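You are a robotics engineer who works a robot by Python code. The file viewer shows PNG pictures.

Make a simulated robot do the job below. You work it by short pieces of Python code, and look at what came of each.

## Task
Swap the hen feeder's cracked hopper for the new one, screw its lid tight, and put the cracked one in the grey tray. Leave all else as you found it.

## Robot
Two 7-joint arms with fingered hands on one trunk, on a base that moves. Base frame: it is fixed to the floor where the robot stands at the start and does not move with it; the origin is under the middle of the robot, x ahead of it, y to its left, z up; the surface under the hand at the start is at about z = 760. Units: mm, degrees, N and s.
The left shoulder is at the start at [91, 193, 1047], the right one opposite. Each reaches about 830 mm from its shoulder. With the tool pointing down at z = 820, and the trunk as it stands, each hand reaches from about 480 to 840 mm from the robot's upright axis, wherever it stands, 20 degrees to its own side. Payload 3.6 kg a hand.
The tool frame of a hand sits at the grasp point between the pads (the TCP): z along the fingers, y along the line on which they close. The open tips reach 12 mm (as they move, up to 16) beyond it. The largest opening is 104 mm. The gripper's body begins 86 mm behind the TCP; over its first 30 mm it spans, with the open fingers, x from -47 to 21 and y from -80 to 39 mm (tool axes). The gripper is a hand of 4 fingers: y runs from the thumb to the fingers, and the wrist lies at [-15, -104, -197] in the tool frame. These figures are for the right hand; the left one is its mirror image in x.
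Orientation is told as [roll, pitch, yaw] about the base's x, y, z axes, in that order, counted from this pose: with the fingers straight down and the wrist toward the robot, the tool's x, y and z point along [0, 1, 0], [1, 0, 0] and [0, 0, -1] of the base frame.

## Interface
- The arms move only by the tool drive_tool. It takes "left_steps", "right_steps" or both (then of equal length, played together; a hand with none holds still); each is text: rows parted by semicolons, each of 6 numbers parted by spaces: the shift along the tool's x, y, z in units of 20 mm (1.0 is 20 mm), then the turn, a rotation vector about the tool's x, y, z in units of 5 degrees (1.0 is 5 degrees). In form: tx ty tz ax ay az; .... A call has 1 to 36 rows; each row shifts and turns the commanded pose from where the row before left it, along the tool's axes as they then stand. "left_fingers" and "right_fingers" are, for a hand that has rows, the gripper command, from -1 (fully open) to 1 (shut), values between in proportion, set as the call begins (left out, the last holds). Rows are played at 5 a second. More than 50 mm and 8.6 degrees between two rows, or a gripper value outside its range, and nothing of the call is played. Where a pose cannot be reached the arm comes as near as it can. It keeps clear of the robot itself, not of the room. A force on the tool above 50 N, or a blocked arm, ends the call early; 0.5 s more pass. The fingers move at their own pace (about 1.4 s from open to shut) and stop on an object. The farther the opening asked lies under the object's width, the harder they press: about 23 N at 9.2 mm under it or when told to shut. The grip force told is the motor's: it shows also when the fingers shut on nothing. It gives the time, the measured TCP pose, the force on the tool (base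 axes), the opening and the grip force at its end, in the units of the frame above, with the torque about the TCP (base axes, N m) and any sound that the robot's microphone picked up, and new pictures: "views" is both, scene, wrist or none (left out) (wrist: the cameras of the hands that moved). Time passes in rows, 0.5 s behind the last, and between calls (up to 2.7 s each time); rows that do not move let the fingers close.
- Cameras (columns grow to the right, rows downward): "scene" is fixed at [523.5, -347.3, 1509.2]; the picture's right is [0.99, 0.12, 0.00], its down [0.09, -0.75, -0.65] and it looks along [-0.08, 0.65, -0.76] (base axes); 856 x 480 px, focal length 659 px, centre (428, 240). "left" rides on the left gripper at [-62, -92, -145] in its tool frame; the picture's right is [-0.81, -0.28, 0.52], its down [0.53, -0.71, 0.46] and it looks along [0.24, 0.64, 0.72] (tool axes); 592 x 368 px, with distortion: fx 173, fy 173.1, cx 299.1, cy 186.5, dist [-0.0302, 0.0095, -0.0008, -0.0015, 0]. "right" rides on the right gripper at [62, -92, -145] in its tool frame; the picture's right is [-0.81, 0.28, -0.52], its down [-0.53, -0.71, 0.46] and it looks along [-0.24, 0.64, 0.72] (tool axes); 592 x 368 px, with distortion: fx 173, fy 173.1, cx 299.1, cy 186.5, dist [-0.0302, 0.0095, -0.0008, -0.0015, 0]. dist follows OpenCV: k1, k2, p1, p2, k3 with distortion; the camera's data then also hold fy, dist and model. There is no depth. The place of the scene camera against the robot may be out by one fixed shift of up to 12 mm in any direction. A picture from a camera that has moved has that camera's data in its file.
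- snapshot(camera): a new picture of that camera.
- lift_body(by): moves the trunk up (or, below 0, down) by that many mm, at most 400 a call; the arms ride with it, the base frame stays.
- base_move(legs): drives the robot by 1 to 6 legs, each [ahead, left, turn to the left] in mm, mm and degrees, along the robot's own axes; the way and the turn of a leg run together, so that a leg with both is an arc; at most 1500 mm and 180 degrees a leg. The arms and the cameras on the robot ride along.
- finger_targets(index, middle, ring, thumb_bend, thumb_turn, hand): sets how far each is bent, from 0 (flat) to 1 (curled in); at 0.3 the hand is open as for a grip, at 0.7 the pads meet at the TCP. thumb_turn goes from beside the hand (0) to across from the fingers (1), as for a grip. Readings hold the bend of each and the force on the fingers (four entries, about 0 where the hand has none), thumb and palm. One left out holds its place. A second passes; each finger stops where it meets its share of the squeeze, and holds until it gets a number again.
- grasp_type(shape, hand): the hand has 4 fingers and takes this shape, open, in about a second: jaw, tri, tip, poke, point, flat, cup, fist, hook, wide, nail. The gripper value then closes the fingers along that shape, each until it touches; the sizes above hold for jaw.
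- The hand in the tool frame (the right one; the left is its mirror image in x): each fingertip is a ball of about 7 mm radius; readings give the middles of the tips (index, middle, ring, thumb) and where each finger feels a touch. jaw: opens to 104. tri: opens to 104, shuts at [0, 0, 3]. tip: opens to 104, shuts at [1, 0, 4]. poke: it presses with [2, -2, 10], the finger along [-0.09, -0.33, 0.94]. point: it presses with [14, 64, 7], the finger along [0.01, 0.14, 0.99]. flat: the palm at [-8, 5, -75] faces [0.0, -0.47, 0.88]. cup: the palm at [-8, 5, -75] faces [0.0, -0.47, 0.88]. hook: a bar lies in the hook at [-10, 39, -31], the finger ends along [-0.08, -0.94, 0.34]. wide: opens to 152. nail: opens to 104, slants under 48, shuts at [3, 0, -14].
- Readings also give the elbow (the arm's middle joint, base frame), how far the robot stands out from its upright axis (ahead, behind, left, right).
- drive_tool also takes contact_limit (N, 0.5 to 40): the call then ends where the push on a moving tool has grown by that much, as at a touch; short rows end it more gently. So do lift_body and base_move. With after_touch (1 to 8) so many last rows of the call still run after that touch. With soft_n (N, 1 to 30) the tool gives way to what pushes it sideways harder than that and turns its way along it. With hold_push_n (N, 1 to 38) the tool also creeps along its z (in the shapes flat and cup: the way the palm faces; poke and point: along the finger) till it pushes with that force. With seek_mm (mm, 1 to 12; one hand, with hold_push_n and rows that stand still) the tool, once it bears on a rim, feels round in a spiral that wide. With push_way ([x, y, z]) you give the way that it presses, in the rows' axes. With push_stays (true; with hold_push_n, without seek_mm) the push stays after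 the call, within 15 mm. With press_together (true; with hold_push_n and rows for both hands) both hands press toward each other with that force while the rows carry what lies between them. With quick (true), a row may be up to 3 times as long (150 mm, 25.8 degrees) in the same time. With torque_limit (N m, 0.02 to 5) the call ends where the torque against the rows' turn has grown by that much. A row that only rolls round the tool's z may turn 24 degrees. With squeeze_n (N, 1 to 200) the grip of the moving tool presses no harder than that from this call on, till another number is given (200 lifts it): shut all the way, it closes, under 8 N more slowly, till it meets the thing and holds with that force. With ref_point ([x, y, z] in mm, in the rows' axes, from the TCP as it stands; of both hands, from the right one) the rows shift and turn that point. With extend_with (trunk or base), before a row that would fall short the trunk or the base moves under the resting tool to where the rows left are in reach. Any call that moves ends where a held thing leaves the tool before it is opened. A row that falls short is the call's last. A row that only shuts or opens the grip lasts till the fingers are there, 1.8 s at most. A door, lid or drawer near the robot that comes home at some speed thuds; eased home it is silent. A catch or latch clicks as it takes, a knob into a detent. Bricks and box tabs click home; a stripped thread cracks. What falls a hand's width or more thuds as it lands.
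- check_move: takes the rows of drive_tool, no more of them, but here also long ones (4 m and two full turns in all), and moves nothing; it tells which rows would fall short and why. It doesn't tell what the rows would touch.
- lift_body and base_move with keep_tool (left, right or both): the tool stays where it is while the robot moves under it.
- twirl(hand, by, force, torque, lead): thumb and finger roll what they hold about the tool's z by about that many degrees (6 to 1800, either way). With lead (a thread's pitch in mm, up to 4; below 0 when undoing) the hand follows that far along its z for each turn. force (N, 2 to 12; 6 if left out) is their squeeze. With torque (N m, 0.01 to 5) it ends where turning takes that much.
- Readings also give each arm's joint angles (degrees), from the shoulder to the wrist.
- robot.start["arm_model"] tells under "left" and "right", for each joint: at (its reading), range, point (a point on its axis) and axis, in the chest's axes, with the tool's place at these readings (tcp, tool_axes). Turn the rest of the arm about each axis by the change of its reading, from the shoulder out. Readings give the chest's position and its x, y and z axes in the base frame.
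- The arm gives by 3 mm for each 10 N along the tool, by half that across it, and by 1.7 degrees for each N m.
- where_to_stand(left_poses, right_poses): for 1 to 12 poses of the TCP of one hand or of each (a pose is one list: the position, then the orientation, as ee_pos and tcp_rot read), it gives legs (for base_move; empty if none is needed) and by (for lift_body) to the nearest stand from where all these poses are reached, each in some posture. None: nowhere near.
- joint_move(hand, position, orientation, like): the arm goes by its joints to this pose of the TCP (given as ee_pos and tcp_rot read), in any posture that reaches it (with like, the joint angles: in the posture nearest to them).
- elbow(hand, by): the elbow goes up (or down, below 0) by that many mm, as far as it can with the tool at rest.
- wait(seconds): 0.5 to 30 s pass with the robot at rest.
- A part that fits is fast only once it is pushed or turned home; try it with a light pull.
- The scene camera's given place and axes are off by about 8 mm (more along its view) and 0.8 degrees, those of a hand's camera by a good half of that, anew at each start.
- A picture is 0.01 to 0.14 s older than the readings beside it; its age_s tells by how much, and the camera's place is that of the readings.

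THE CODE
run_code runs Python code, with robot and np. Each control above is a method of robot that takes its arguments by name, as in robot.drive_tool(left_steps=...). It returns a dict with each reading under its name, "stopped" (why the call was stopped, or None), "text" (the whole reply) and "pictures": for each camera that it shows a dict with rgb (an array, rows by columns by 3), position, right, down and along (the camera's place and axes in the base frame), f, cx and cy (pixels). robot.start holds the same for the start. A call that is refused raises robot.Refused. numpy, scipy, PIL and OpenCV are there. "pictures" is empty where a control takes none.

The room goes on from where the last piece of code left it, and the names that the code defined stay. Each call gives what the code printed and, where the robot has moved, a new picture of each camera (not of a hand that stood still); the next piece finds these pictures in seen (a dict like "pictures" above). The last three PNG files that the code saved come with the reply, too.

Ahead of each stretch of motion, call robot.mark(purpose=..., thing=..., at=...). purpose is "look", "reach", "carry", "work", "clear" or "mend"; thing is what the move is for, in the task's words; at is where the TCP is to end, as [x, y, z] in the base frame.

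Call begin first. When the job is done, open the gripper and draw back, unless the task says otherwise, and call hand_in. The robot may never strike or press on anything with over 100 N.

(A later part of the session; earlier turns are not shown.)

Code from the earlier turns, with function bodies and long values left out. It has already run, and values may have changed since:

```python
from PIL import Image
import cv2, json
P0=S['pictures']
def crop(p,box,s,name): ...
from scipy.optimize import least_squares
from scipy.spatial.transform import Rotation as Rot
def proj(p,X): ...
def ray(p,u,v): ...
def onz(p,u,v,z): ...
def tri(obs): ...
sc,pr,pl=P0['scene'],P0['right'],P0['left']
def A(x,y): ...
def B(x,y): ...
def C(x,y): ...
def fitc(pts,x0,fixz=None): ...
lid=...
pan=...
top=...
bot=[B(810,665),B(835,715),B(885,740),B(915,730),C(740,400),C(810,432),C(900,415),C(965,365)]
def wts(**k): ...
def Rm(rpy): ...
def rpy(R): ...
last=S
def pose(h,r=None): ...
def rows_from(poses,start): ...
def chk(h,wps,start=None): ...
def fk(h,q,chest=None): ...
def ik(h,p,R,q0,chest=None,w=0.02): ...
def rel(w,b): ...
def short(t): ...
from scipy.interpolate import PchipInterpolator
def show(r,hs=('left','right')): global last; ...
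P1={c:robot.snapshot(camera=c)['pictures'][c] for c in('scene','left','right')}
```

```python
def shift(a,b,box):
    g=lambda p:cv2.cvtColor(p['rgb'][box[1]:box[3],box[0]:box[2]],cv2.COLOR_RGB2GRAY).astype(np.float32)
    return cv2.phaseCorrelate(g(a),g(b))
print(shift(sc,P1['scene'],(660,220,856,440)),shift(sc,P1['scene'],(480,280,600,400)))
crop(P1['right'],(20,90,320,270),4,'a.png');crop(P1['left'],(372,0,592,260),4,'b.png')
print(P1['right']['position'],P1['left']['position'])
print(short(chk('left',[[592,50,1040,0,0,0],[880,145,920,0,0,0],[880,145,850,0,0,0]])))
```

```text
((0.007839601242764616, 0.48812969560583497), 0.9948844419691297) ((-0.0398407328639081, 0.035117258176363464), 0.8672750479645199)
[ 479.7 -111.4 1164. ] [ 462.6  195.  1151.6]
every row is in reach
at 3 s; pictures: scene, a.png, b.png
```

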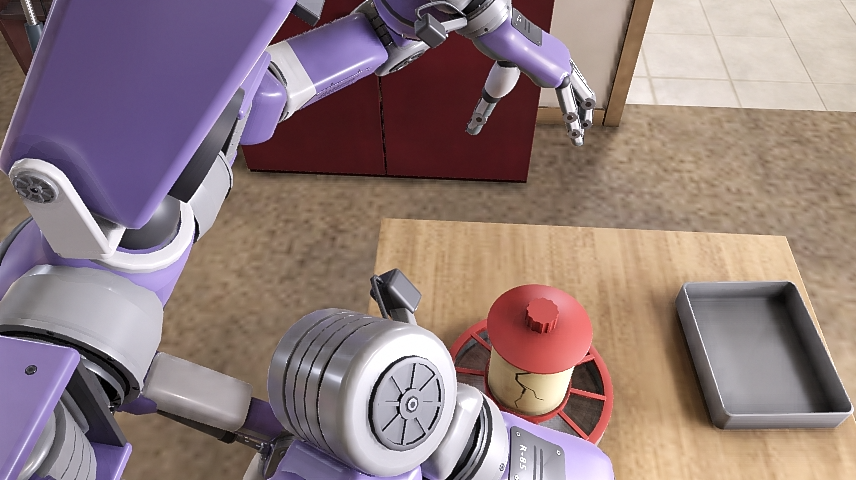

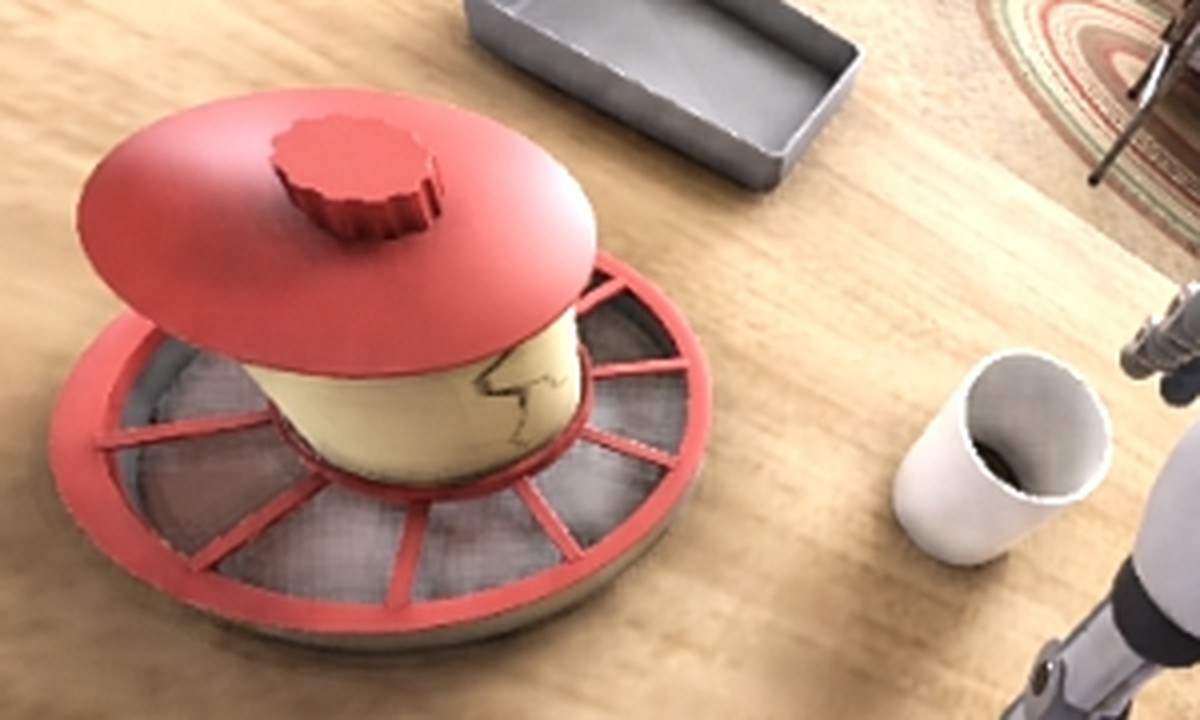

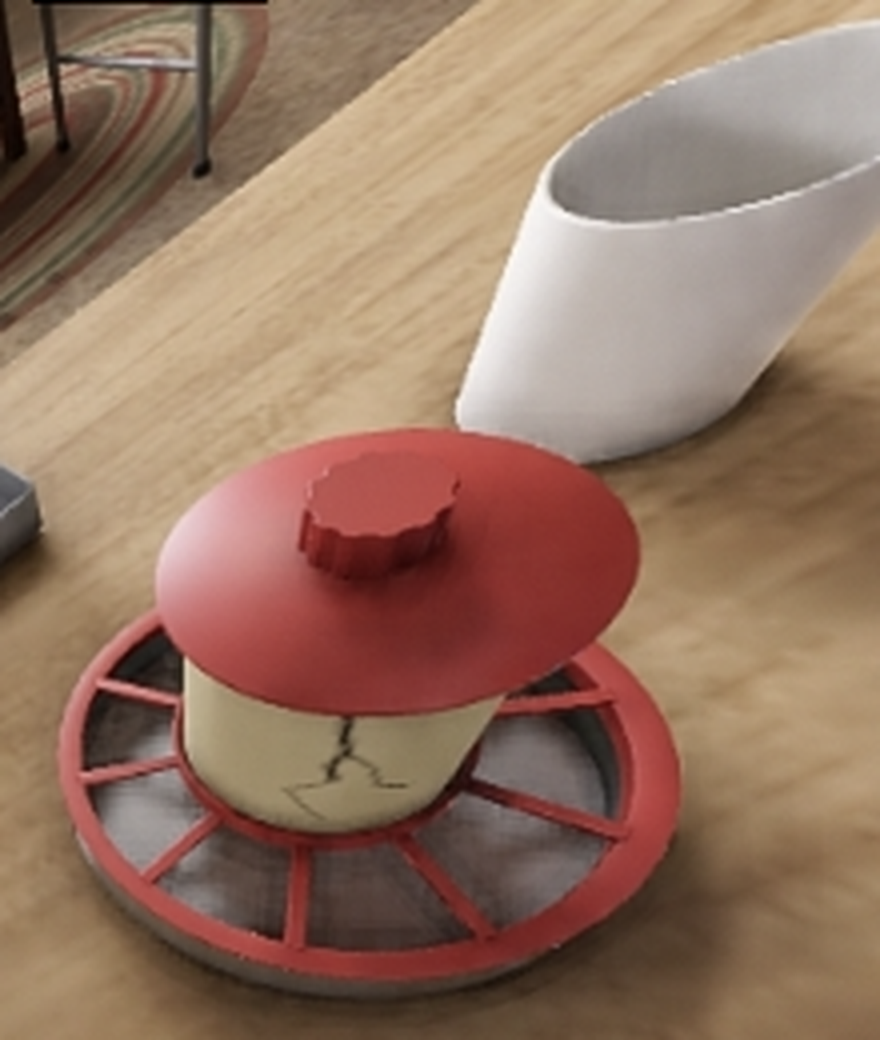

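```python
from scipy.ndimage import map_coordinates
def adj(p,e):
    q=dict(p);M=np.stack([p['right'],p['down'],p['along']],1)
    q['position']=p['position']+M@e[:3]
    M2=M@Rot.from_rotvec(np.radians(e[3:6])).as_matrix()
    q['right'],q['down'],q['along']=M2.T;return q
def circ(c,r,th): return np.stack([c[0]+r*np.cos(th),c[1]+r*np.sin(th),np.full(len(th),c[2])],1)
def snap_edge(p,uv,n,w=2.5):
    s=np.arange(-w-1,w+1.01,.25);xy=uv[None]+s[:,None]*n[None]
    im=p['rgb'].astype(float)
    pr_=np.stack([map_coordinates(im[...,k],[xy[:,1],xy[:,0]],order=1,mode='nearest') for k in range(3)],1)
    g=np.linalg.norm(pr_[4:]-pr_[:-4],axis=1);ss=s[2:-2]
    i=np.argmax(g);m=(abs(ss-ss[i])<=1)&(g>.5*g[i])
    return uv+n*(g[m]@ss[m]/g[m].sum()),g[i]
def refine(pts,c):
    out=[]
    for p,u,v in pts:
        X=onz(p,u,v,c[2]);th=np.arctan2(X[1]-c[1],X[0]-c[0])
        a=proj(p,circ(c,c[3],np.array([th-.01,th+.01])));t=a[1]-a[0];t/=np.linalg.norm(t)
        uv,g=snap_edge(p,np.array([u,v]),np.array([-t[1],t[0]]),1.0);out.append((p,*uv))
    return out
pr1,pl1=P1['right'],P1['left']
for c in('scene','left','right'): P0[c]['cam']=c;P1[c]['cam']=c
def D(x,y):return (pr1,20+x/4-.5,90+y/4-.5)
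def E(x,y):return (pl1,372+x/4-.5,y/4-.5)
OB={}
OB['lid']=lid+[D(78,215),D(330,88),D(598,245),D(370,377),D(200,347),D(520,343),D(170,118),D(500,130),D(110,290),E(156,585),E(420,428),E(641,550),E(370,716),E(220,680),E(550,672),E(250,470),E(570,462)]
OB['pan']=pan+[D(50,440),D(130,570),D(370,632),D(600,577),D(714,400),D(660,290),D(90,345),E(58,760),E(150,905),E(400,980),E(600,920),E(683,790),E(640,680),E(100,660)]
OB['ntop']=top+[D(962,410),D(1020,349),D(1112,440),D(1050,502),D(985,468),D(1080,378),E(541,190),E(630,228),E(780,200),E(700,68),E(600,113),E(850,24)]
OB['nbot']=bot+[D(893,495),D(915,545),D(960,564),D(990,559),E(456,410),E(620,461),E(700,432)]
OB['pbot']=[A(300,940),A(400,975),A(650,965),A(750,905),B(250,738),B(370,757),B(500,730),B(150,680),C(560,893),C(470,875),C(680,880),C(780,815),E(400,997),E(250,975)]
KN=[A(553,228),B(398,218),C(547,398),D(355,160),E(382,493)]
G={'lid':[592.5,50.7,915,56],'pan':[593,51,789,102.7],'ntop':[687,-175,870,44.5],'nbot':[687,-175,754,44.5],'pbot':[593,51,754,102]}
for k in OB:
    if k not in('pbot','nbot'):OB[k]=refine(OB[k],G[k])
def pixres(p,u,v,c):
    X=onz(p,u,v,c[2]);th=np.arctan2(X[1]-c[1],X[0]-c[0])
    a=proj(p,circ(c,c[3],np.array([th-.01,th,th+.01])));t=a[2]-a[0];t/=np.linalg.norm(t)
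    d=np.array([u,v])-a[1];return -t[1]*d[0]+t[0]*d[1]
def unpack(x):
    CE={'scene':x[0:6],'left':x[6:12],'right':x[12:18]}
    fx,fy,zl,rl,zp,rp,nx,ny,zn,rn,zt,rb,zk=x[18:]
    return CE,{'lid':[fx,fy,zl,rl],'pan':[fx,fy,zp,rp],'ntop':[nx,ny,zn,rn],'nbot':[nx,ny,zt,rn],'pbot':[fx,fy,zt,rb]},np.array([fx,fy,zk])
def resid(x):
    CE,g,K=unpack(x);r=[];cache={}
    def ad(p):
        if id(p) not in cache: cache[id(p)]=adj(p,CE[p['cam']])
        return cache[id(p)]
    for k in OB:
        for p,u,v in OB[k]: r.append(pixres(ad(p),u,v,g[k])/(.4 if k not in('pbot','nbot') else .7))
    for p,u,v in KN: r+=list((proj(ad(p),K)[0]-[u,v])/.5)
    r+=list(x[0:3]/6)+list(x[3:6]/.5)+list(x[6:9]/2.5)+list(x[9:12]/.3)+list(x[12:15]/2.5)+list(x[15:18]/.3)
    return np.array(r)
x0=np.r_[np.zeros(18),592,51,915,56,789,102.7,687,-175,870,44.5,754,102,945]
s=least_squares(resid,x0,loss='soft_l1');CE,G,K=unpack(s.x)
np.set_printoptions(precision=2)
print(CE);print({k:np.array(v) for k,v in G.items()},K,np.std(s.fun));print(np.sqrt(np.diag(np.linalg.inv(s.jac.T@s.jac))))
def ap(p,c=None): return adj(p,CE[c or p['cam']])
def over(p,cs,box,sc_,name,pts=()):
    im=Image.fromarray(p['rgb']).crop(box);im=np.array(im.resize((int(im.width*sc_),int(im.height*sc_)),Image.LANCZOS))
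    for c in cs:
        for u,v in proj(p,circ(c,c[3],np.linspace(0,2*np.pi,90))):
            cv2.circle(im,(int((u+.5-box[0])*sc_),int((v+.5-box[1])*sc_)),1,(0,255,255),-1)
    for X in pts:
        u,v=proj(p,X)[0];cv2.circle(im,(int((u+.5-box[0])*sc_),int((v+.5-box[1])*sc_)),3,(0,255,0),-1)
    Image.fromarray(im).save(name)
cs=list(G.values())+[[*K,17],[K[0],K[1],K[2]-17,17]]
over(ap(sc),cs,(420,260,640,480),4.5,'a.png');over(ap(pr1),cs,(20,90,320,270),4,'b.png');over(ap(pl1),cs,(372,0,592,260),4,'c.png')
for p,u,v in [E(97,684),E(80,778),E(148,880),E(293,950),E(490,938),E(628,833),E(613,698)]:
    X=onz(ap(p),u,v,G['pan'][2])-K;print(np.hypot(*X[:2]).round(1),np.degrees(np.arctan2(X[1],X[0])).round(1))
```

```text
{'scene': array([-2.38, -1.51, 18.73, -0.13, -0.13, -0.11]), 'left': array([ 0.75, -0.74,  4.5 ,  0.12,  0.34, -0.32]), 'right': array([ 1.22,  0.05, -6.66,  0.25,  0.35, -0.17])}
{'lid': array([587.36,  50.99, 918.84,  54.61]), 'pan': array([587.36,  50.99, 796.76, 100.3 ]), 'ntop': array([ 693.3 , -179.41,  870.47,   44.15]), 'nbot': array([ 693.3 , -179.41,  751.5 ,   44.15]), 'pbot': array([587.36,  50.99, 751.5 ,  97.12])} [587.36  50.99 948.73] 1.3534175666021548
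[4.08 3.55 3.93 0.21 0.32 0.39 2.11 2.06 4.42 0.12 0.15 0.15 2.31 1.95 4.39 0.18 0.14 0.16 3.26 2.06 3.74 0.21 3.9  0.36 3.46 2.33 3.93 0.34 4.32 0.85 3.73]
92.5 30.3
91.8 65.2
90.4 102.7
92.3 138.1
91.4 174.5
91.7 -148.9
91.8 -113.8
at 3 s; pictures: a.png, b.png, c.png
```

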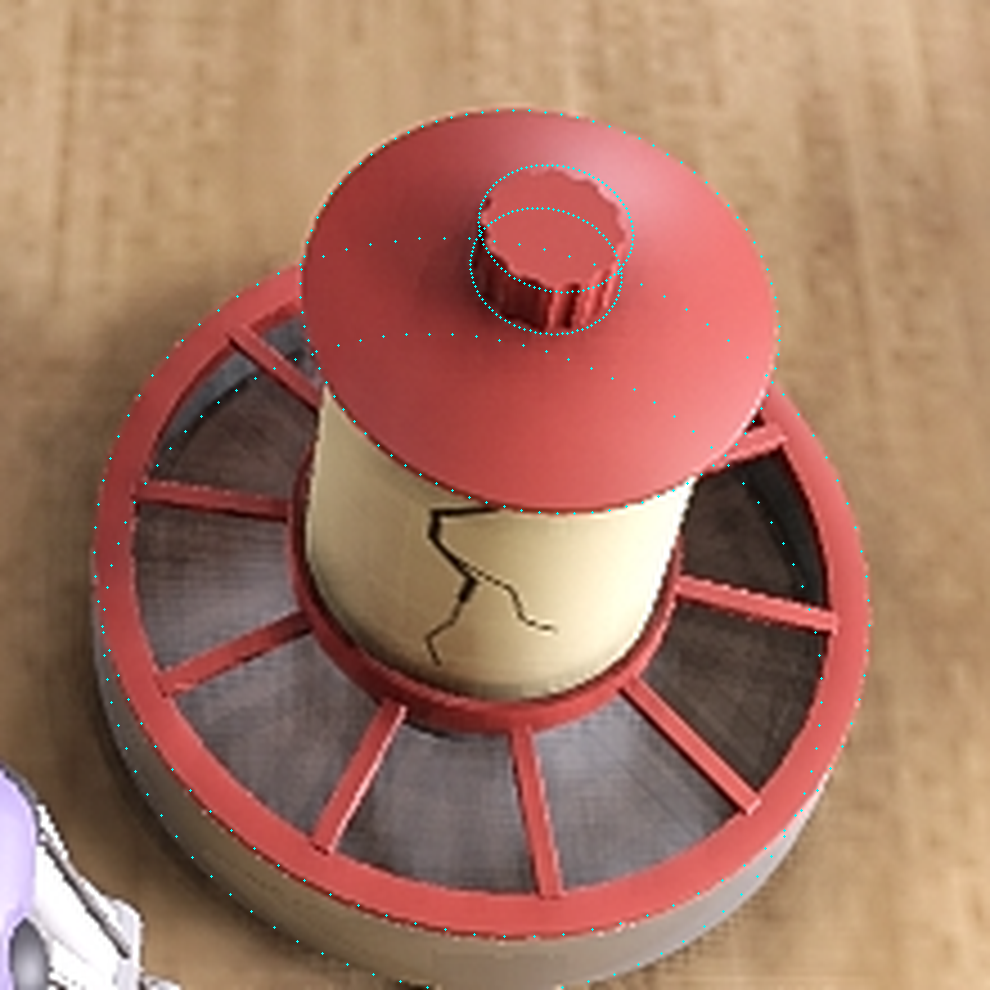

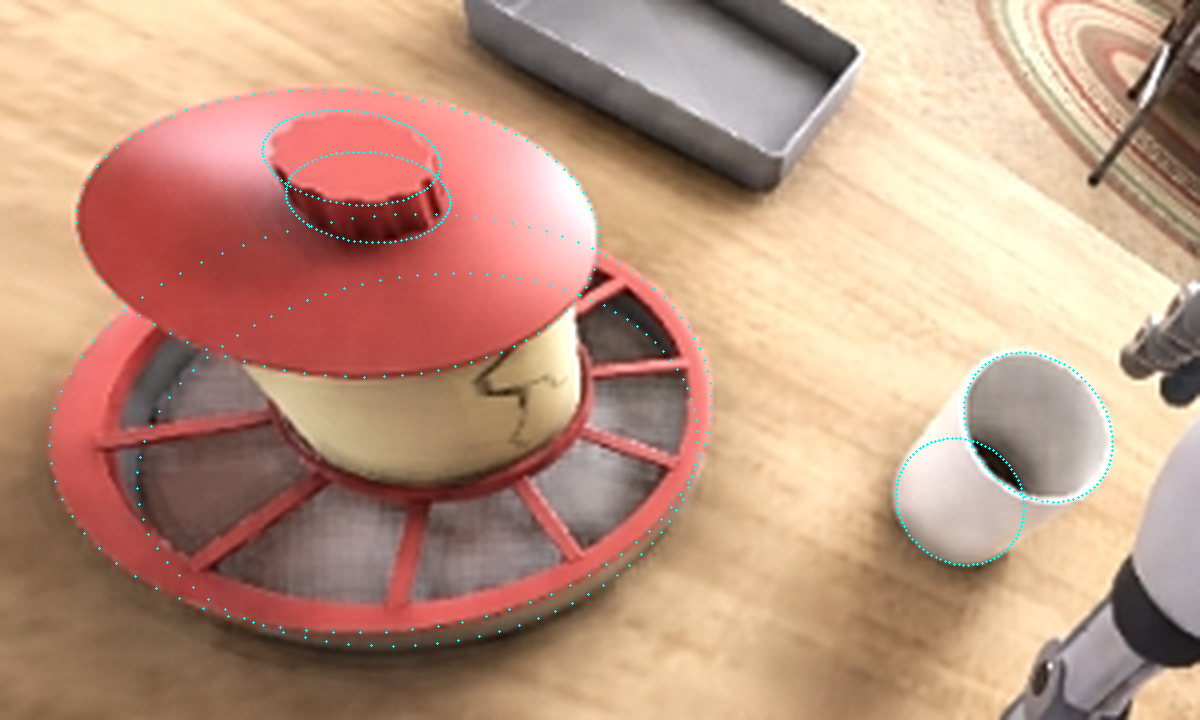

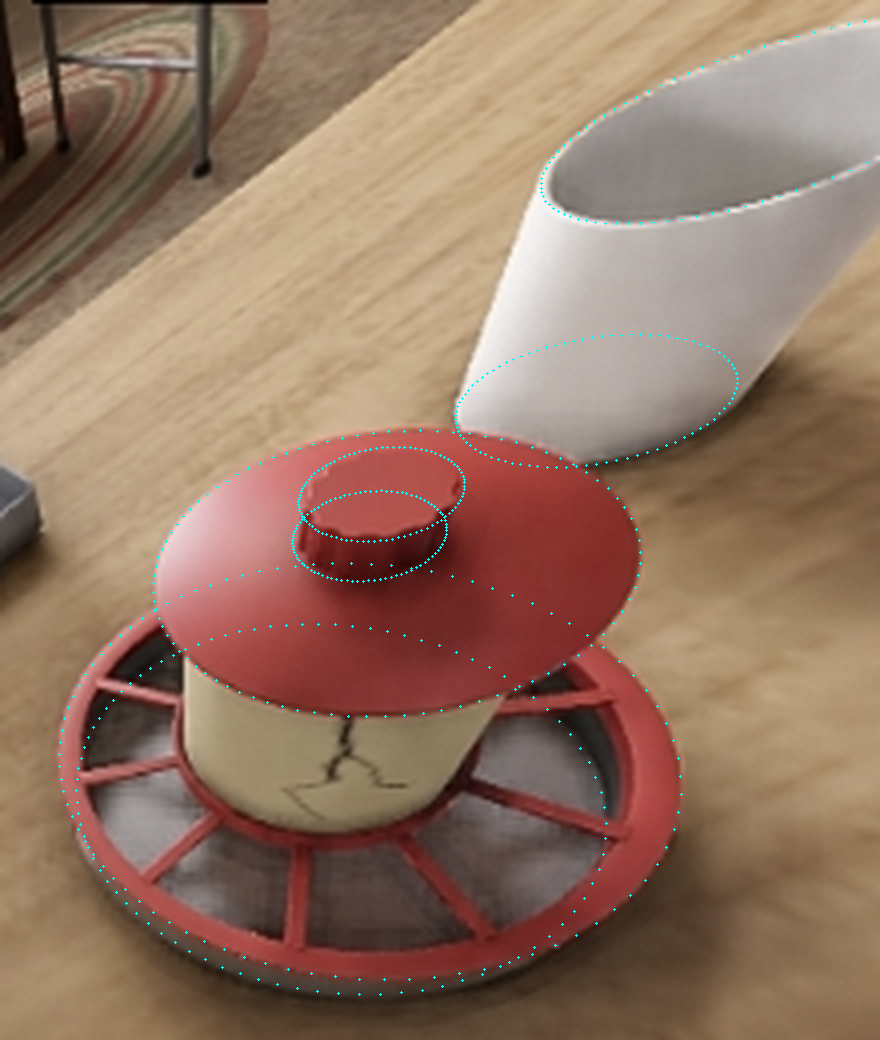

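```python
def path(h,wps,n=None,vmax=32,wmax=7.5,start=None):
    p0,Q0=start or pose(h)
    W=[np.r_[p0,rpy(Q0)]]+[np.array(w,float) for w in wps]
    W=np.array(W)
    W[0,5]+=360*np.round((W[1,5]-W[0,5])/360) if abs(W[1,5]-W[0,5])>300 else 0
    d=[max(np.linalg.norm(b[:3]-a[:3])/vmax,np.linalg.norm(b[3:]-a[3:])/wmax,1e-3) for a,b in zip(W[:-1],W[1:])]
    s=np.r_[0,np.cumsum(d)];f=PchipInterpolator(s,W)
    m=n or int(np.ceil(s[-1]))+2
    while True:
        v=np.ones(m)
        if m>=5: v[[0,-1]]=.4;v[[1,-2]]=.8
        elif m>=3: v[[0,-1]]=.6
        u=np.cumsum(v)/v.sum()*s[-1]
        ps=[(w[:3],Rm(w[3:])) for w in f(u)]
        al=[(p0,Q0)]+ps
        ok=all(np.linalg.norm(b[0]-a[0])<48 and np.degrees(Rot.from_matrix(a[1].T@b[1]).magnitude())<max(8.4,wmax*1.1) for a,b in zip(al[:-1],al[1:]))
        if ok or n: return ps
        m+=1
def steps(left=None,right=None,**k):
    w={h:v for h,v in(('left',left),('right',right)) if v is not None}
    n=max(len(path(h,v,**k)) for h,v in w.items())
    return {h+'_steps':rows_from(path(h,v,n=n,**k),pose(h)) for h,v in w.items()},n
def go(left=None,right=None,vmax=32,wmax=7.5,check=True,dry=False,**k):
    st,n=steps(left,right,vmax=vmax,wmax=wmax)
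    if check or dry:
        t=robot.check_move(**st)['text']
        if dry or 'fall short' in t: print(n,'rows; NOT MOVED:',t);return None
    print(n,'rows')
    return show(robot.drive_tool(**st,**k),hs=[h for h in('left','right') if h+'_steps' in st])
F=np.array([587.4,51.])
def rimpose(F,z,phi=102,r=94,tilt=22):
    o=[0,-tilt,phi-180];X=np.array([F[0]+r*np.cos(np.radians(phi)),F[1]+r*np.sin(np.radians(phi)),z])
    c=X+[0,0,7]-Rm(o)@(np.array([-2,-2,10.])-7*np.array([.09,-.33,.94]))
    return [*c,*o]
print(rimpose(F,820))
Lw=[[560,215,915,0,-14,-50],rimpose(F,822)]
Rw=[[580,-40,1012,0,0,-60],[*F,985,0,0,-130]]
go(Lw,Rw,dry=True)
```

```text
[np.float64(570.1027028119792), np.float64(145.0269864900368), np.float64(830.0548407386594), 0, -22, -78]
20 rows; NOT MOVED: every row is in reach
left fingertips at the last pose, as now bent (base frame): [[574.0, 90.0, 851.0], [591.0, 92.0, 851.0], [607.0, 96.0, 855.0], [557.0, 197.0, 808.0]]
right fingertips at the last pose, as now bent (base frame): [[554.0, 2.0, 982.0], [540.0, 13.0, 981.0], [527.0, 24.0, 985.0], [624.0, 96.0, 983.0]]
at 3 s; pictures: scene
```

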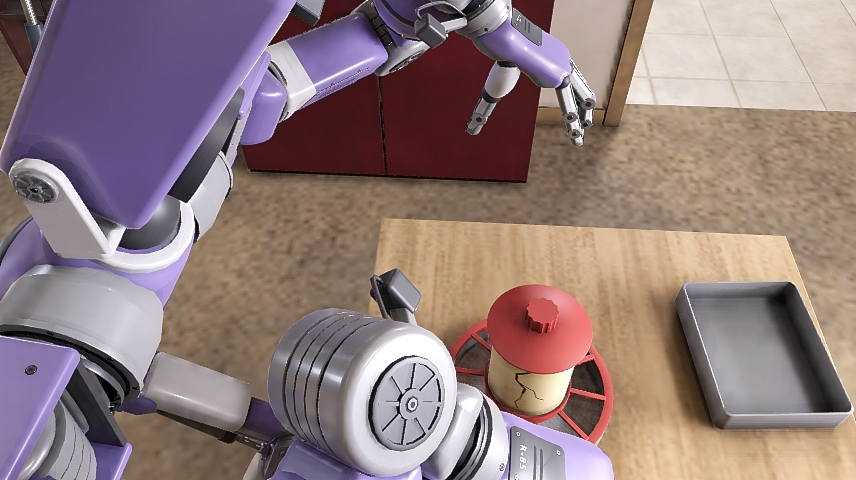

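```python
robot.mark(purpose='reach',thing="hen feeder's lid",at=[587,51,985])
r=show(robot.grasp_type(shape='poke',hand='left'),['left'])
r=show(robot.grasp_type(shape='tri',hand='right'),['right'])
r=go(Lw,Rw,right_fingers=-0.05)
def snaps(cs=('scene','left','right')):
    o={}
    for c in cs:
        o[c]=robot.snapshot(camera=c)['pictures'][c];o[c]['cam']=c
    return o
P2=snaps()
```

```text
t 4.9 stopped: None base [113.8, 1.9, 0.1] chest [184.6, -0.1, 1058.8]
left [553.0, 256.6, 1008.1] [0.0, 0.0, 0.3] F [-0.1, 0.4, -0.2] T [0.01, -0.01, -0.02] open 0.0 grip 0.1 ff [0.0, 0.0, 0.0, 0.0, 0.0, 0.0]
   tips [[-2.0, 2.8, 4.2], [9.1, -3.5, -42.0], [25.4, -7.0, -49.7], [-10.7, 0.7, -39.4]] q [99.1, 59.0, -19.6, 130.6, 74.4, -115.2, 49.7] elbow [362.4, 458.4, 995.6]
  | stops so far: 1
t 5.8 stopped: None base [113.9, 1.9, 0.1] chest [184.7, -0.1, 1058.8]
right [570.9, -172.0, 1019.5] [0.1, 0.0, 0.1] F [-0.1, -0.3, 0.7] T [-0.01, 0.01, 0.0] open 102.1 grip 0.1 ff [0.1, 0.1, 0.0, 0.1, 0.0, 0.0]
   tips [[9.5, 58.6, 3.4], [-8.6, 58.4, 3.0], [-24.7, -6.7, -48.7], [-0.1, -58.3, 2.2]] q [118.3, 48.8, -42.4, 128.4, -106.1, 115.0, -115.9] elbow [424.7, -413.3, 1040.4]
  | stops so far: 1
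20 rows
t 10.3 stopped: None base [113.9, 1.9, 0.1] chest [184.4, -1.0, 1059.8]
left [569.6, 145.0, 831.7] [0.0, -21.8, -78.3] F [1.0, -0.3, 0.2] T [0.03, 0.0, 0.01] open 0.0 grip 0.1 ff [0.0, 0.0, 0.1, 0.0, 0.1, 0.1]
   tips [[-1.9, -0.1, 3.7], [9.5, -4.7, -45.9], [24.6, -7.5, -54.9], [-5.9, -2.9, -41.1]] q [58.9, 52.0, -16.5, 113.8, 102.8, -70.5, -45.8] elbow [307.1, 435.4, 873.5]
right [587.1, 49.6, 984.0] [0.0, -0.2, -129.7] F [0.3, 0.8, -0.5] T [0.03, 0.02, -0.02] open 53.8 grip 0.1 ff [0.0, 0.1, 0.0, 0.0, 0.0, 0.0]
   tips [[9.1, 33.8, 4.2], [-9.5, 33.9, 2.8], [-25.1, -7.0, -54.8], [-0.3, -35.2, 2.5]] q [166.0, -23.3, -143.5, 50.0, -19.0, 115.4, -7.3] elbow [429.4, -53.9, 1212.2]
  | left joints allow a turn about the tool's z of: [160.0, -170.0]
  | right joints allow a turn about the tool's z of: [0.0, 0.0]
  | stops so far: 1
at 10 s; pictures: scene, right, left
```

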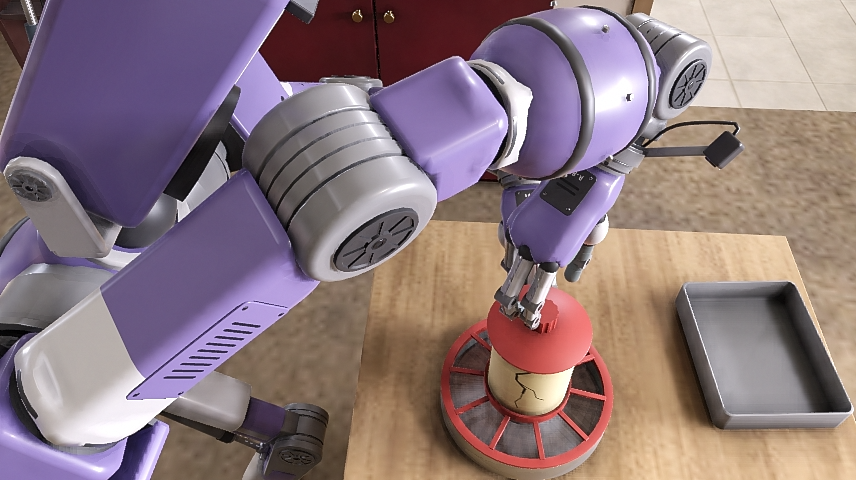

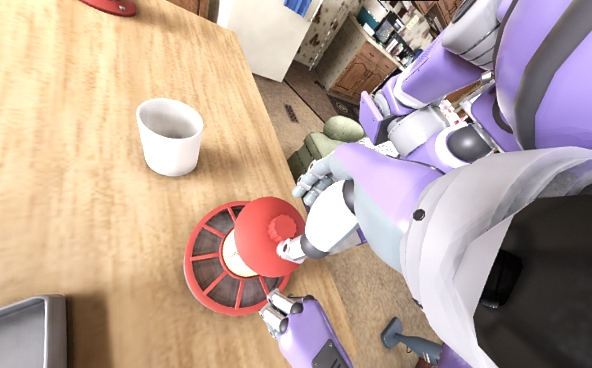

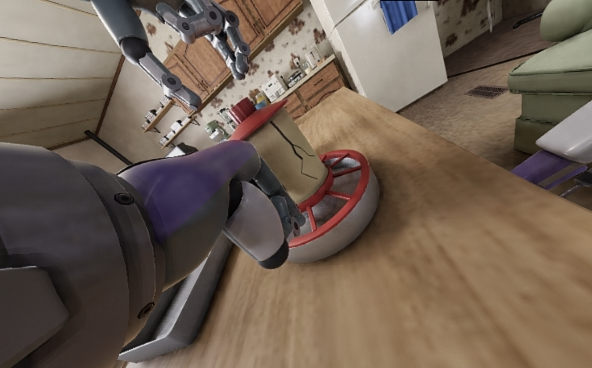

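```python
pr2,pl2=P2['right'],P2['left']
crop(pr2,(120,85,340,335),4,'a.png');crop(pl2,(210,60,400,280),4.5,'b.png')
over(ap(pr2),cs,(120,85,340,335),4,'c.png')
```

```text
at 10 s; pictures: a.png, b.png, c.png
```

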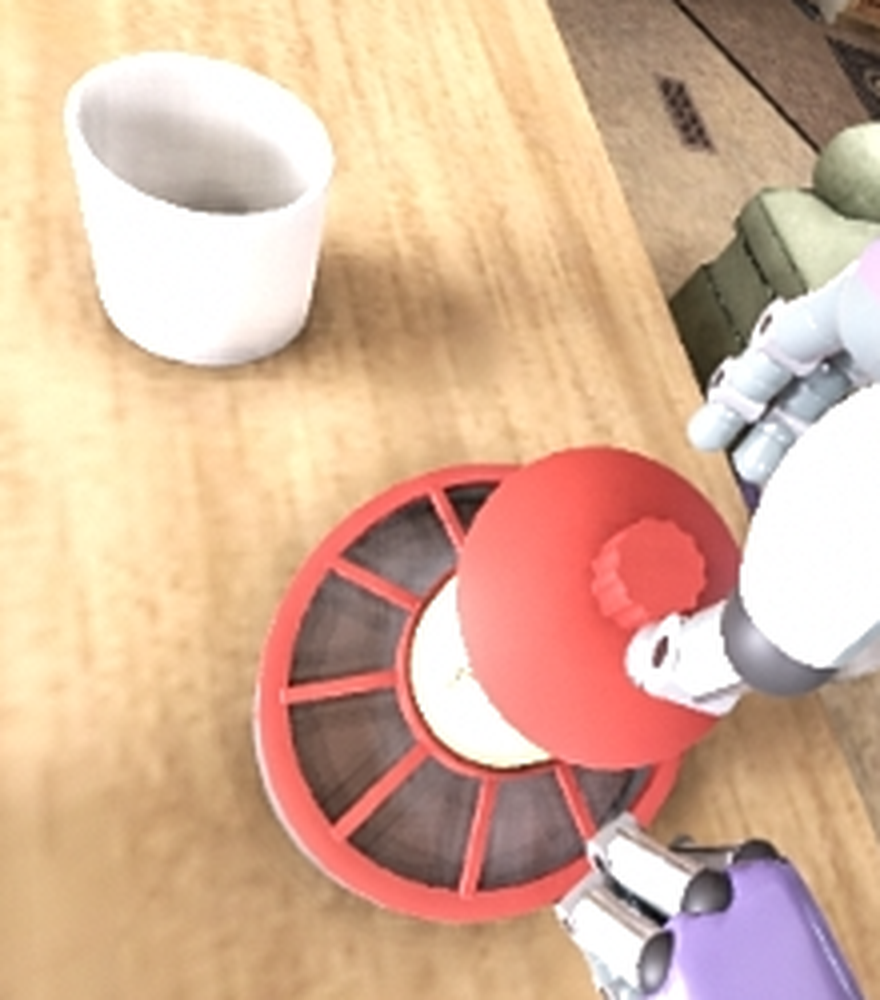

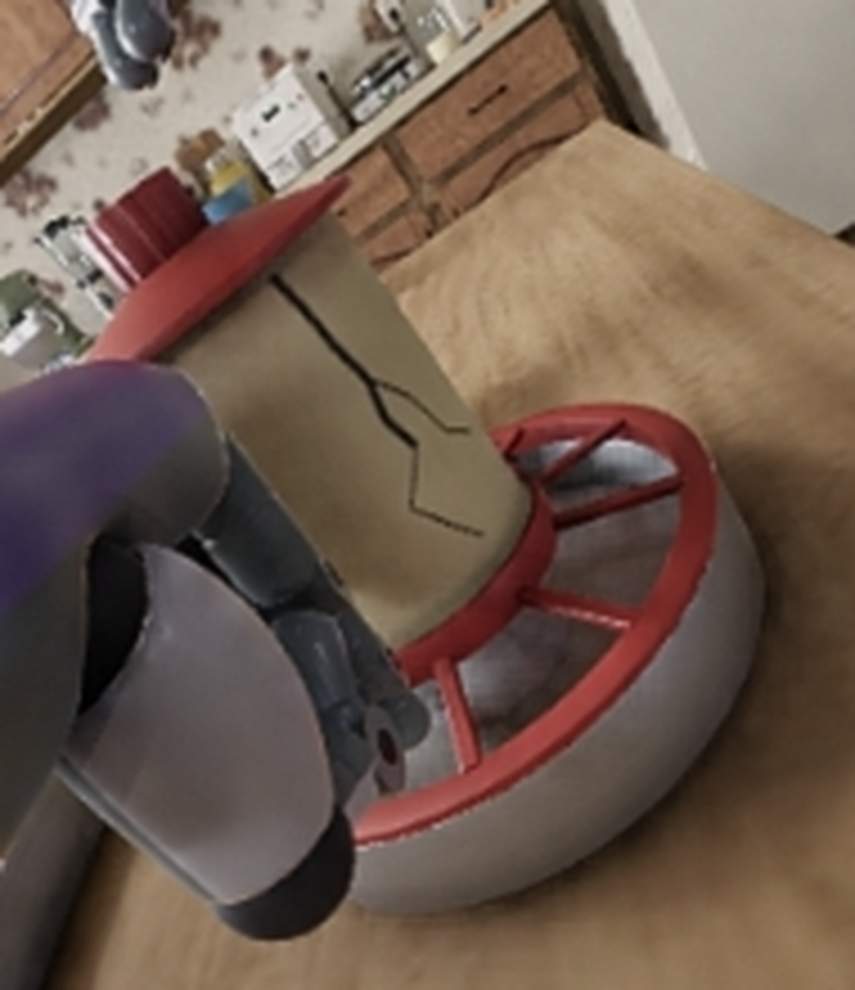

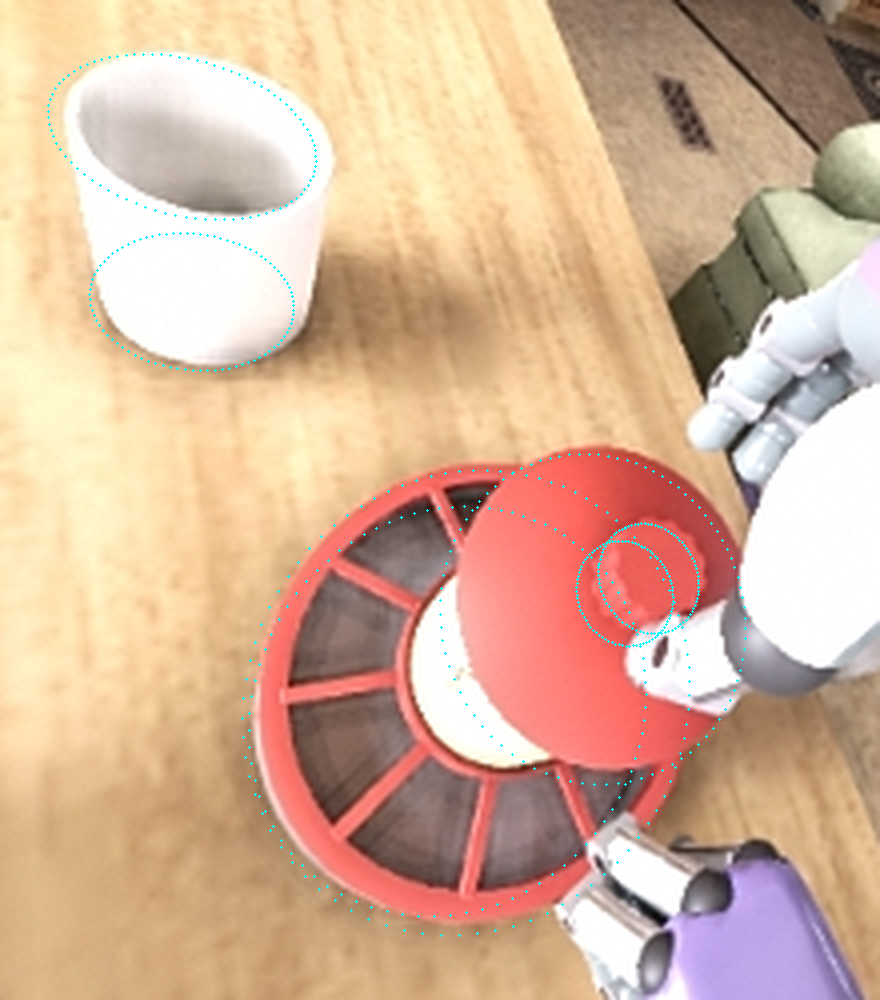

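```python
def Fq(x,y):return (pr2,120+x/4-.5,85+y/4-.5)
def Gq(x,y):return (pl2,210+x/4.5-.5,60+y/4.5-.5)
OB['lid']+=refine([Fq(457,580),Fq(490,490),Fq(600,447),Fq(700,492),Fq(480,680),Fq(540,743),Fq(620,768),Fq(690,745),Fq(540,457)],G['lid'])+[Gq(345,188),Gq(275,277),Gq(180,350)]
OB['pan']+=refine([Fq(480,463),Fq(380,495),Fq(290,587),Fq(259,700),Fq(290,820),Fq(370,898),Fq(460,921),Fq(540,908),Gq(600,403),Gq(690,425),Gq(717,500),Gq(680,615),Gq(570,745),Gq(450,822),Gq(380,843)],G['pan'])
OB['ntop']+=refine([Fq(64,105),Fq(100,63),Fq(160,52),Fq(250,75),Fq(310,115),Fq(333,160)],G['ntop'])
OB['nbot']+=[Fq(105,310),Fq(150,352),Fq(215,366),Fq(280,348),Fq(308,315)]
OB['pbot']+=[Gq(420,913),Gq(540,880),Gq(660,795),Gq(740,690)]
KN+=[Fq(657,572),Gq(130,197)]
PICS=[pr,pl,pr1,pl1,pr2,pl2]
def resid(x):
    CE,g,K=unpack(x[:31]);r=[];cache={id(sc):adj(sc,CE['scene'])}
    for i,p in enumerate(PICS):
        e=x[31+6*i:37+6*i];cache[id(p)]=adj(p,CE[p['cam']]+e)
        k=2.5 if i in(2,3) else 1
        r+=list(e[:3]/(.8*k))+list(e[3:]/(.12*k))
    for k in OB:
        for p,u,v in OB[k]: r.append(pixres(cache[id(p)],u,v,g[k])/(.4 if k not in('pbot','nbot') else .8))
    for p,u,v in KN: r+=list((proj(cache[id(p)],K)[0]-[u,v])/.6)
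    r+=list(x[0:3]/[6,6,10])+list(x[3:6]/.5)+list(x[6:9]/[2.5,2.5,4])+list(x[9:12]/.35)+list(x[12:15]/[2.5,2.5,4])+list(x[15:18]/.35)
    return np.array(r)
s2=least_squares(resid,np.r_[s.x,np.zeros(36)]);CE,G,K=unpack(s2.x[:31])
print(CE);print({k:np.array(v) for k,v in G.items()},K,np.std(s2.fun));print(np.sqrt(np.diag(np.linalg.inv(s2.jac.T@s2.jac)))[:31]);print(s2.x[31:].reshape(6,6))
cs=list(G.values())+[[*K,16],[K[0],K[1],K[2]-17,16]]
def tips(h,r=None):
    r=r or last;p,R=pose(h,r);return [p+R@np.array(t) for t in r[h+'_fingertips']]
over(ap(pr2),cs,(120,85,340,335),4,'a.png',tips('right')+tips('left'));over(ap(pl2),cs,(150,30,400,280),4,'b.png',tips('right')+tips('left'));over(ap(P2['scene']),cs,(420,230,640,480),4,'c.png',tips('right'))
```

```text
{'scene': array([-4.63, -1.4 , 17.79, -0.14, -0.19, -0.21]), 'left': array([ 0.11, -0.88, -1.81, -0.4 ,  0.44, -0.51]), 'right': array([ 1.66,  1.12, -7.94,  0.16,  0.14, -0.17])}
{'lid': array([584.71,  50.09, 919.51,  54.56]), 'pan': array([584.71,  50.09, 797.33, 100.47]), 'ntop': array([ 689.76, -178.52,  872.74,   44.29]), 'nbot': array([ 689.76, -178.52,  756.55,   44.29]), 'pbot': array([584.71,  50.09, 756.55,  98.48])} [584.71  50.09 950.42] 1.2209621412172422
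[3.1  2.52 3.01 0.18 0.29 0.35 1.55 1.37 1.53 0.17 0.15 0.16 1.2  1.21 1.81 0.15 0.14 0.17 0.67 0.68 1.94 0.23 2.1  0.39 1.1  1.14 2.09 0.25 2.4  0.61 1.96]
[[ 0.47  0.41 -0.2   0.06  0.04 -0.03]
 [ 0.54  0.04  0.55  0.05 -0.07 -0.08]
 [-0.73  0.78 -0.3   0.11  0.21 -0.  ]
 [ 0.87  0.95  4.55  0.47  0.07  0.23]
 [-0.19 -0.42 -0.07 -0.06 -0.06  0.01]
 [-0.67 -0.28 -1.35 -0.17  0.11 -0.02]]
at 10 s; pictures: a.png, b.png, c.png
```

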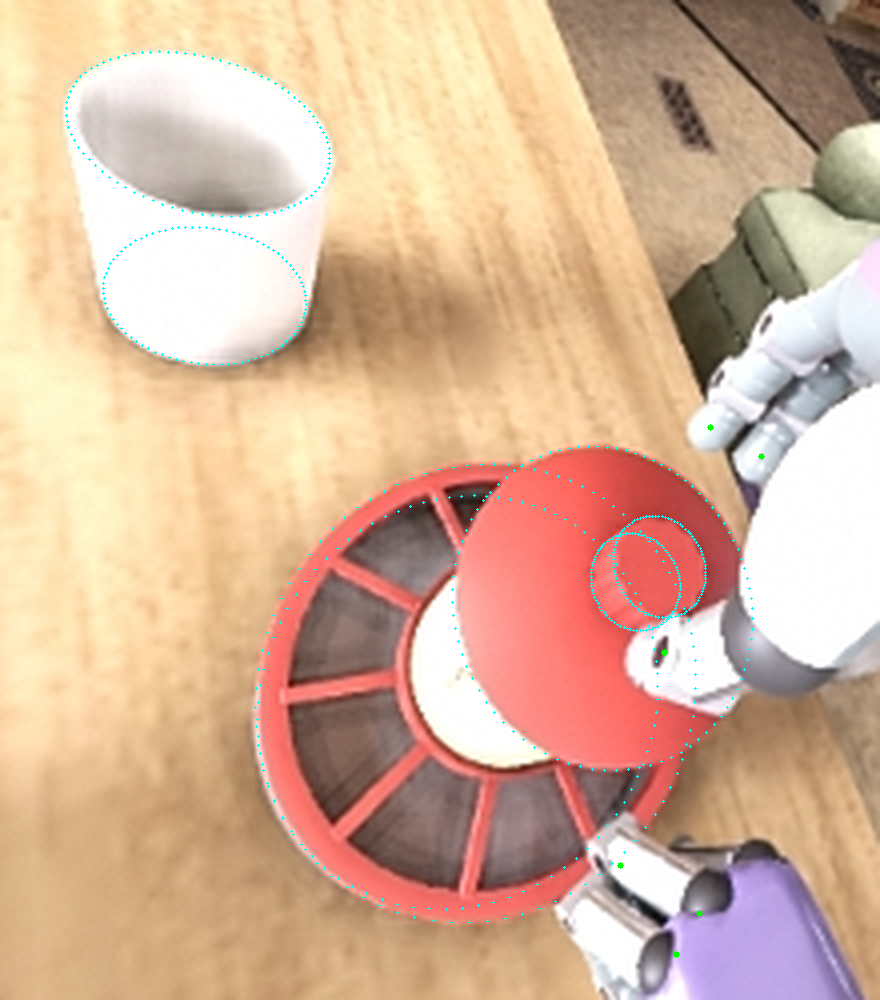

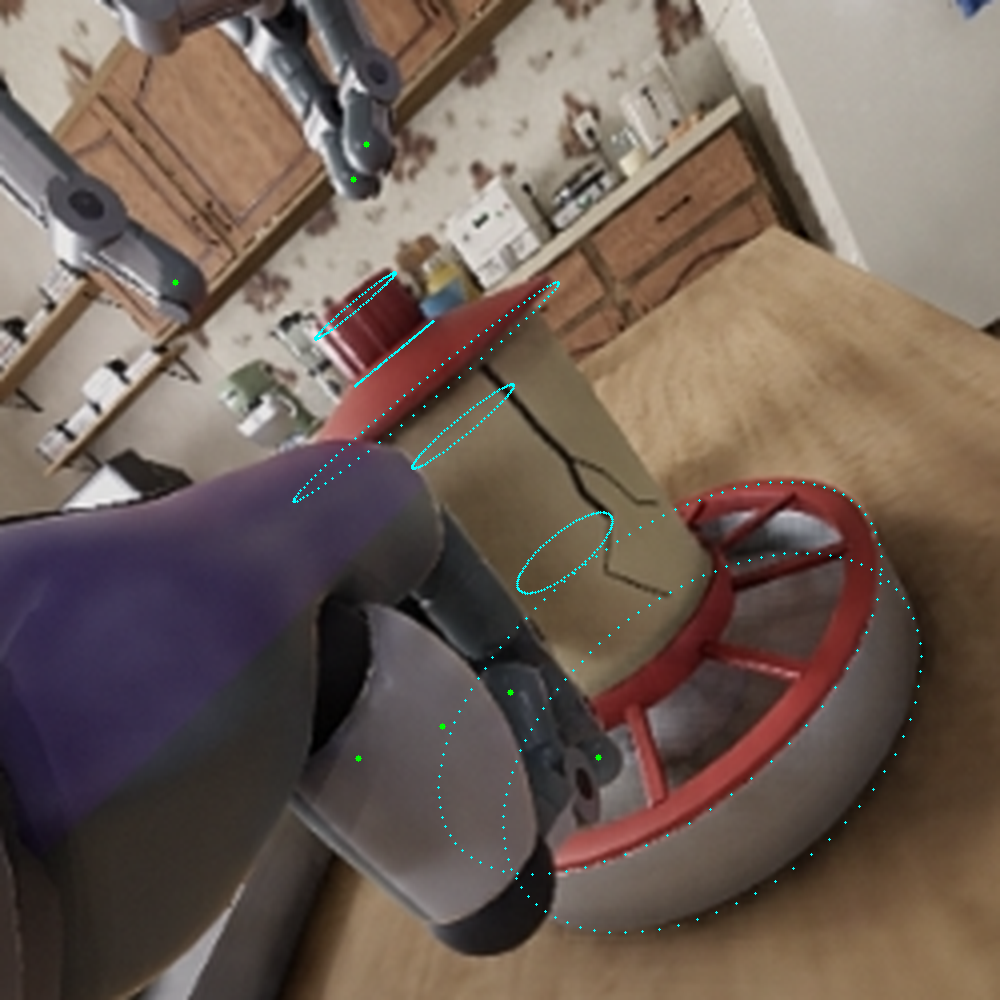

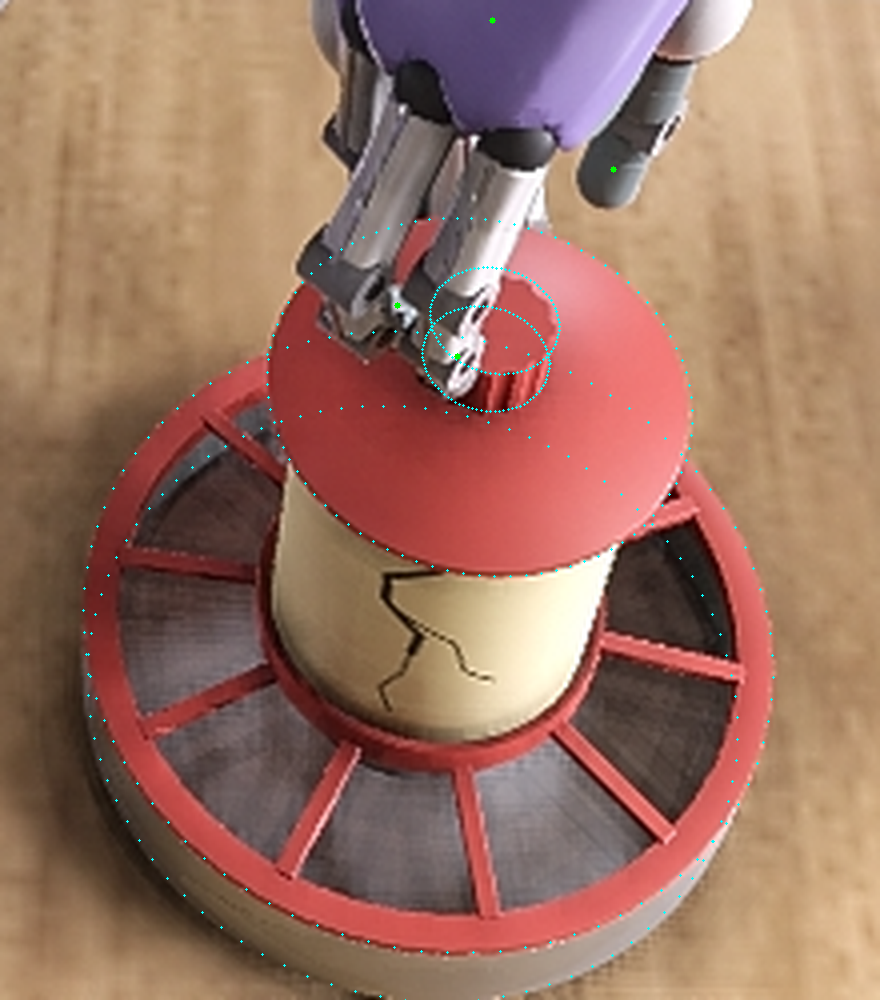

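```python
F=np.array([584.7,50.1])
robot.mark(purpose='reach',thing="hen feeder's lid",at=[585,50,944])
r=go([rimpose(F,800)],[[*F,944.5,0,0,-130]],vmax=14)
if r and not r['stopped']:
    robot.mark(purpose='work',thing="hen feeder (hold the pan)",at=[float(v) for v in rimpose(F,796)[:3]])
    dn=pose('left')[1].T@np.array([0,0,-1.])
    r=show(robot.drive_tool(left_steps='; '.join(['0 0 0 0 0 0']*5),hold_push_n=12,push_way=[float(v) for v in dn],push_stays=True))
    print(tips('left')[0])
P3=snaps()
over(ap(P3['left']),cs[:2]+cs[-2:],(150,30,400,280),4,'a.png',tips('right')+tips('left')[:1]);over(ap(P3['right']),cs[:2]+cs[-2:],(170,150,360,340),5,'b.png',tips('right')+tips('left')[:1])
```

```text
5 rows
t 11.7 stopped: None base [113.8, 1.9, 0.1] chest [184.2, 0.8, 1059.7]
left [567.9, 144.7, 811.4] [0.0, -22.5, -77.7] F [-0.5, 1.6, 6.9] T [-0.02, 0.02, -0.02] open 0.0 grip 0.0 ff [6.2, 0.1, 0.1, 0.0, 0.0, 0.0]
   tips [[-1.9, -0.1, 3.7], [9.5, -4.7, -45.9], [24.6, -7.5, -54.9], [-5.9, -2.9, -41.1]] q [55.5, 51.4, -16.3, 113.1, 102.1, -68.5, -48.7] elbow [295.5, 431.7, 869.2]
right [584.5, 51.4, 946.6] [0.1, -0.2, -130.3] F [0.3, -0.5, 0.5] T [0.0, 0.05, -0.01] open 53.8 grip 0.0 ff [0.0, 0.0, 0.0, 0.0, 0.1, 0.0]
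   tips [[9.1, 33.8, 4.2], [-9.5, 33.9, 2.8], [-25.1, -7.0, -54.8], [-0.3, -35.2, 2.5]] q [160.6, -19.5, -135.4, 55.1, -27.0, 111.1, 0.2] elbow [445.9, -70.9, 1196.5]
  | left joints allow a turn about the tool's z of: [140.0, -170.0]
  | right joints allow a turn about the tool's z of: [150.0, -200.0]
  | stops so far: 1
t 13.2 stopped: None base [113.8, 1.9, 0.1] chest [183.7, 0.9, 1059.8]
left [569.6, 144.6, 811.5] [0.2, -22.7, -77.8] F [-1.0, 1.5, 11.2] T [-0.13, 0.05, -0.01] open 0.0 grip 0.0 ff [12.0, 0.1, 0.0, 0.0, 0.0, 0.0]
   tips [[-2.3, 1.0, 3.2], [9.5, -4.7, -45.9], [24.6, -7.5, -54.9], [-5.9, -2.9, -41.1]] q [55.2, 51.4, -16.1, 113.0, 102.3, -68.4, -49.0] elbow [295.4, 430.8, 866.9]
right [584.0, 51.5, 946.9] [0.1, -0.2, -130.3] F [-0.3, -0.1, -0.5] T [-0.02, 0.0, 0.0] open 53.8 grip 0.1 ff [0.0, 0.0, 0.1, 0.0, 0.1, 0.0]
   tips [[9.1, 33.8, 4.2], [-9.5, 33.9, 2.8], [-25.1, -7.0, -54.8], [-0.3, -35.2, 2.5]] q [160.6, -19.6, -135.4, 55.0, -26.9, 111.2, 0.2] elbow [449.9, -66.8, 1196.5]
  | left joints allow a turn about the tool's z of: [140.0, -170.0]
  | stops so far: 1
[567.82 142.   808.93]
at 13 s; pictures: scene, right, left, a.png, b.png
```

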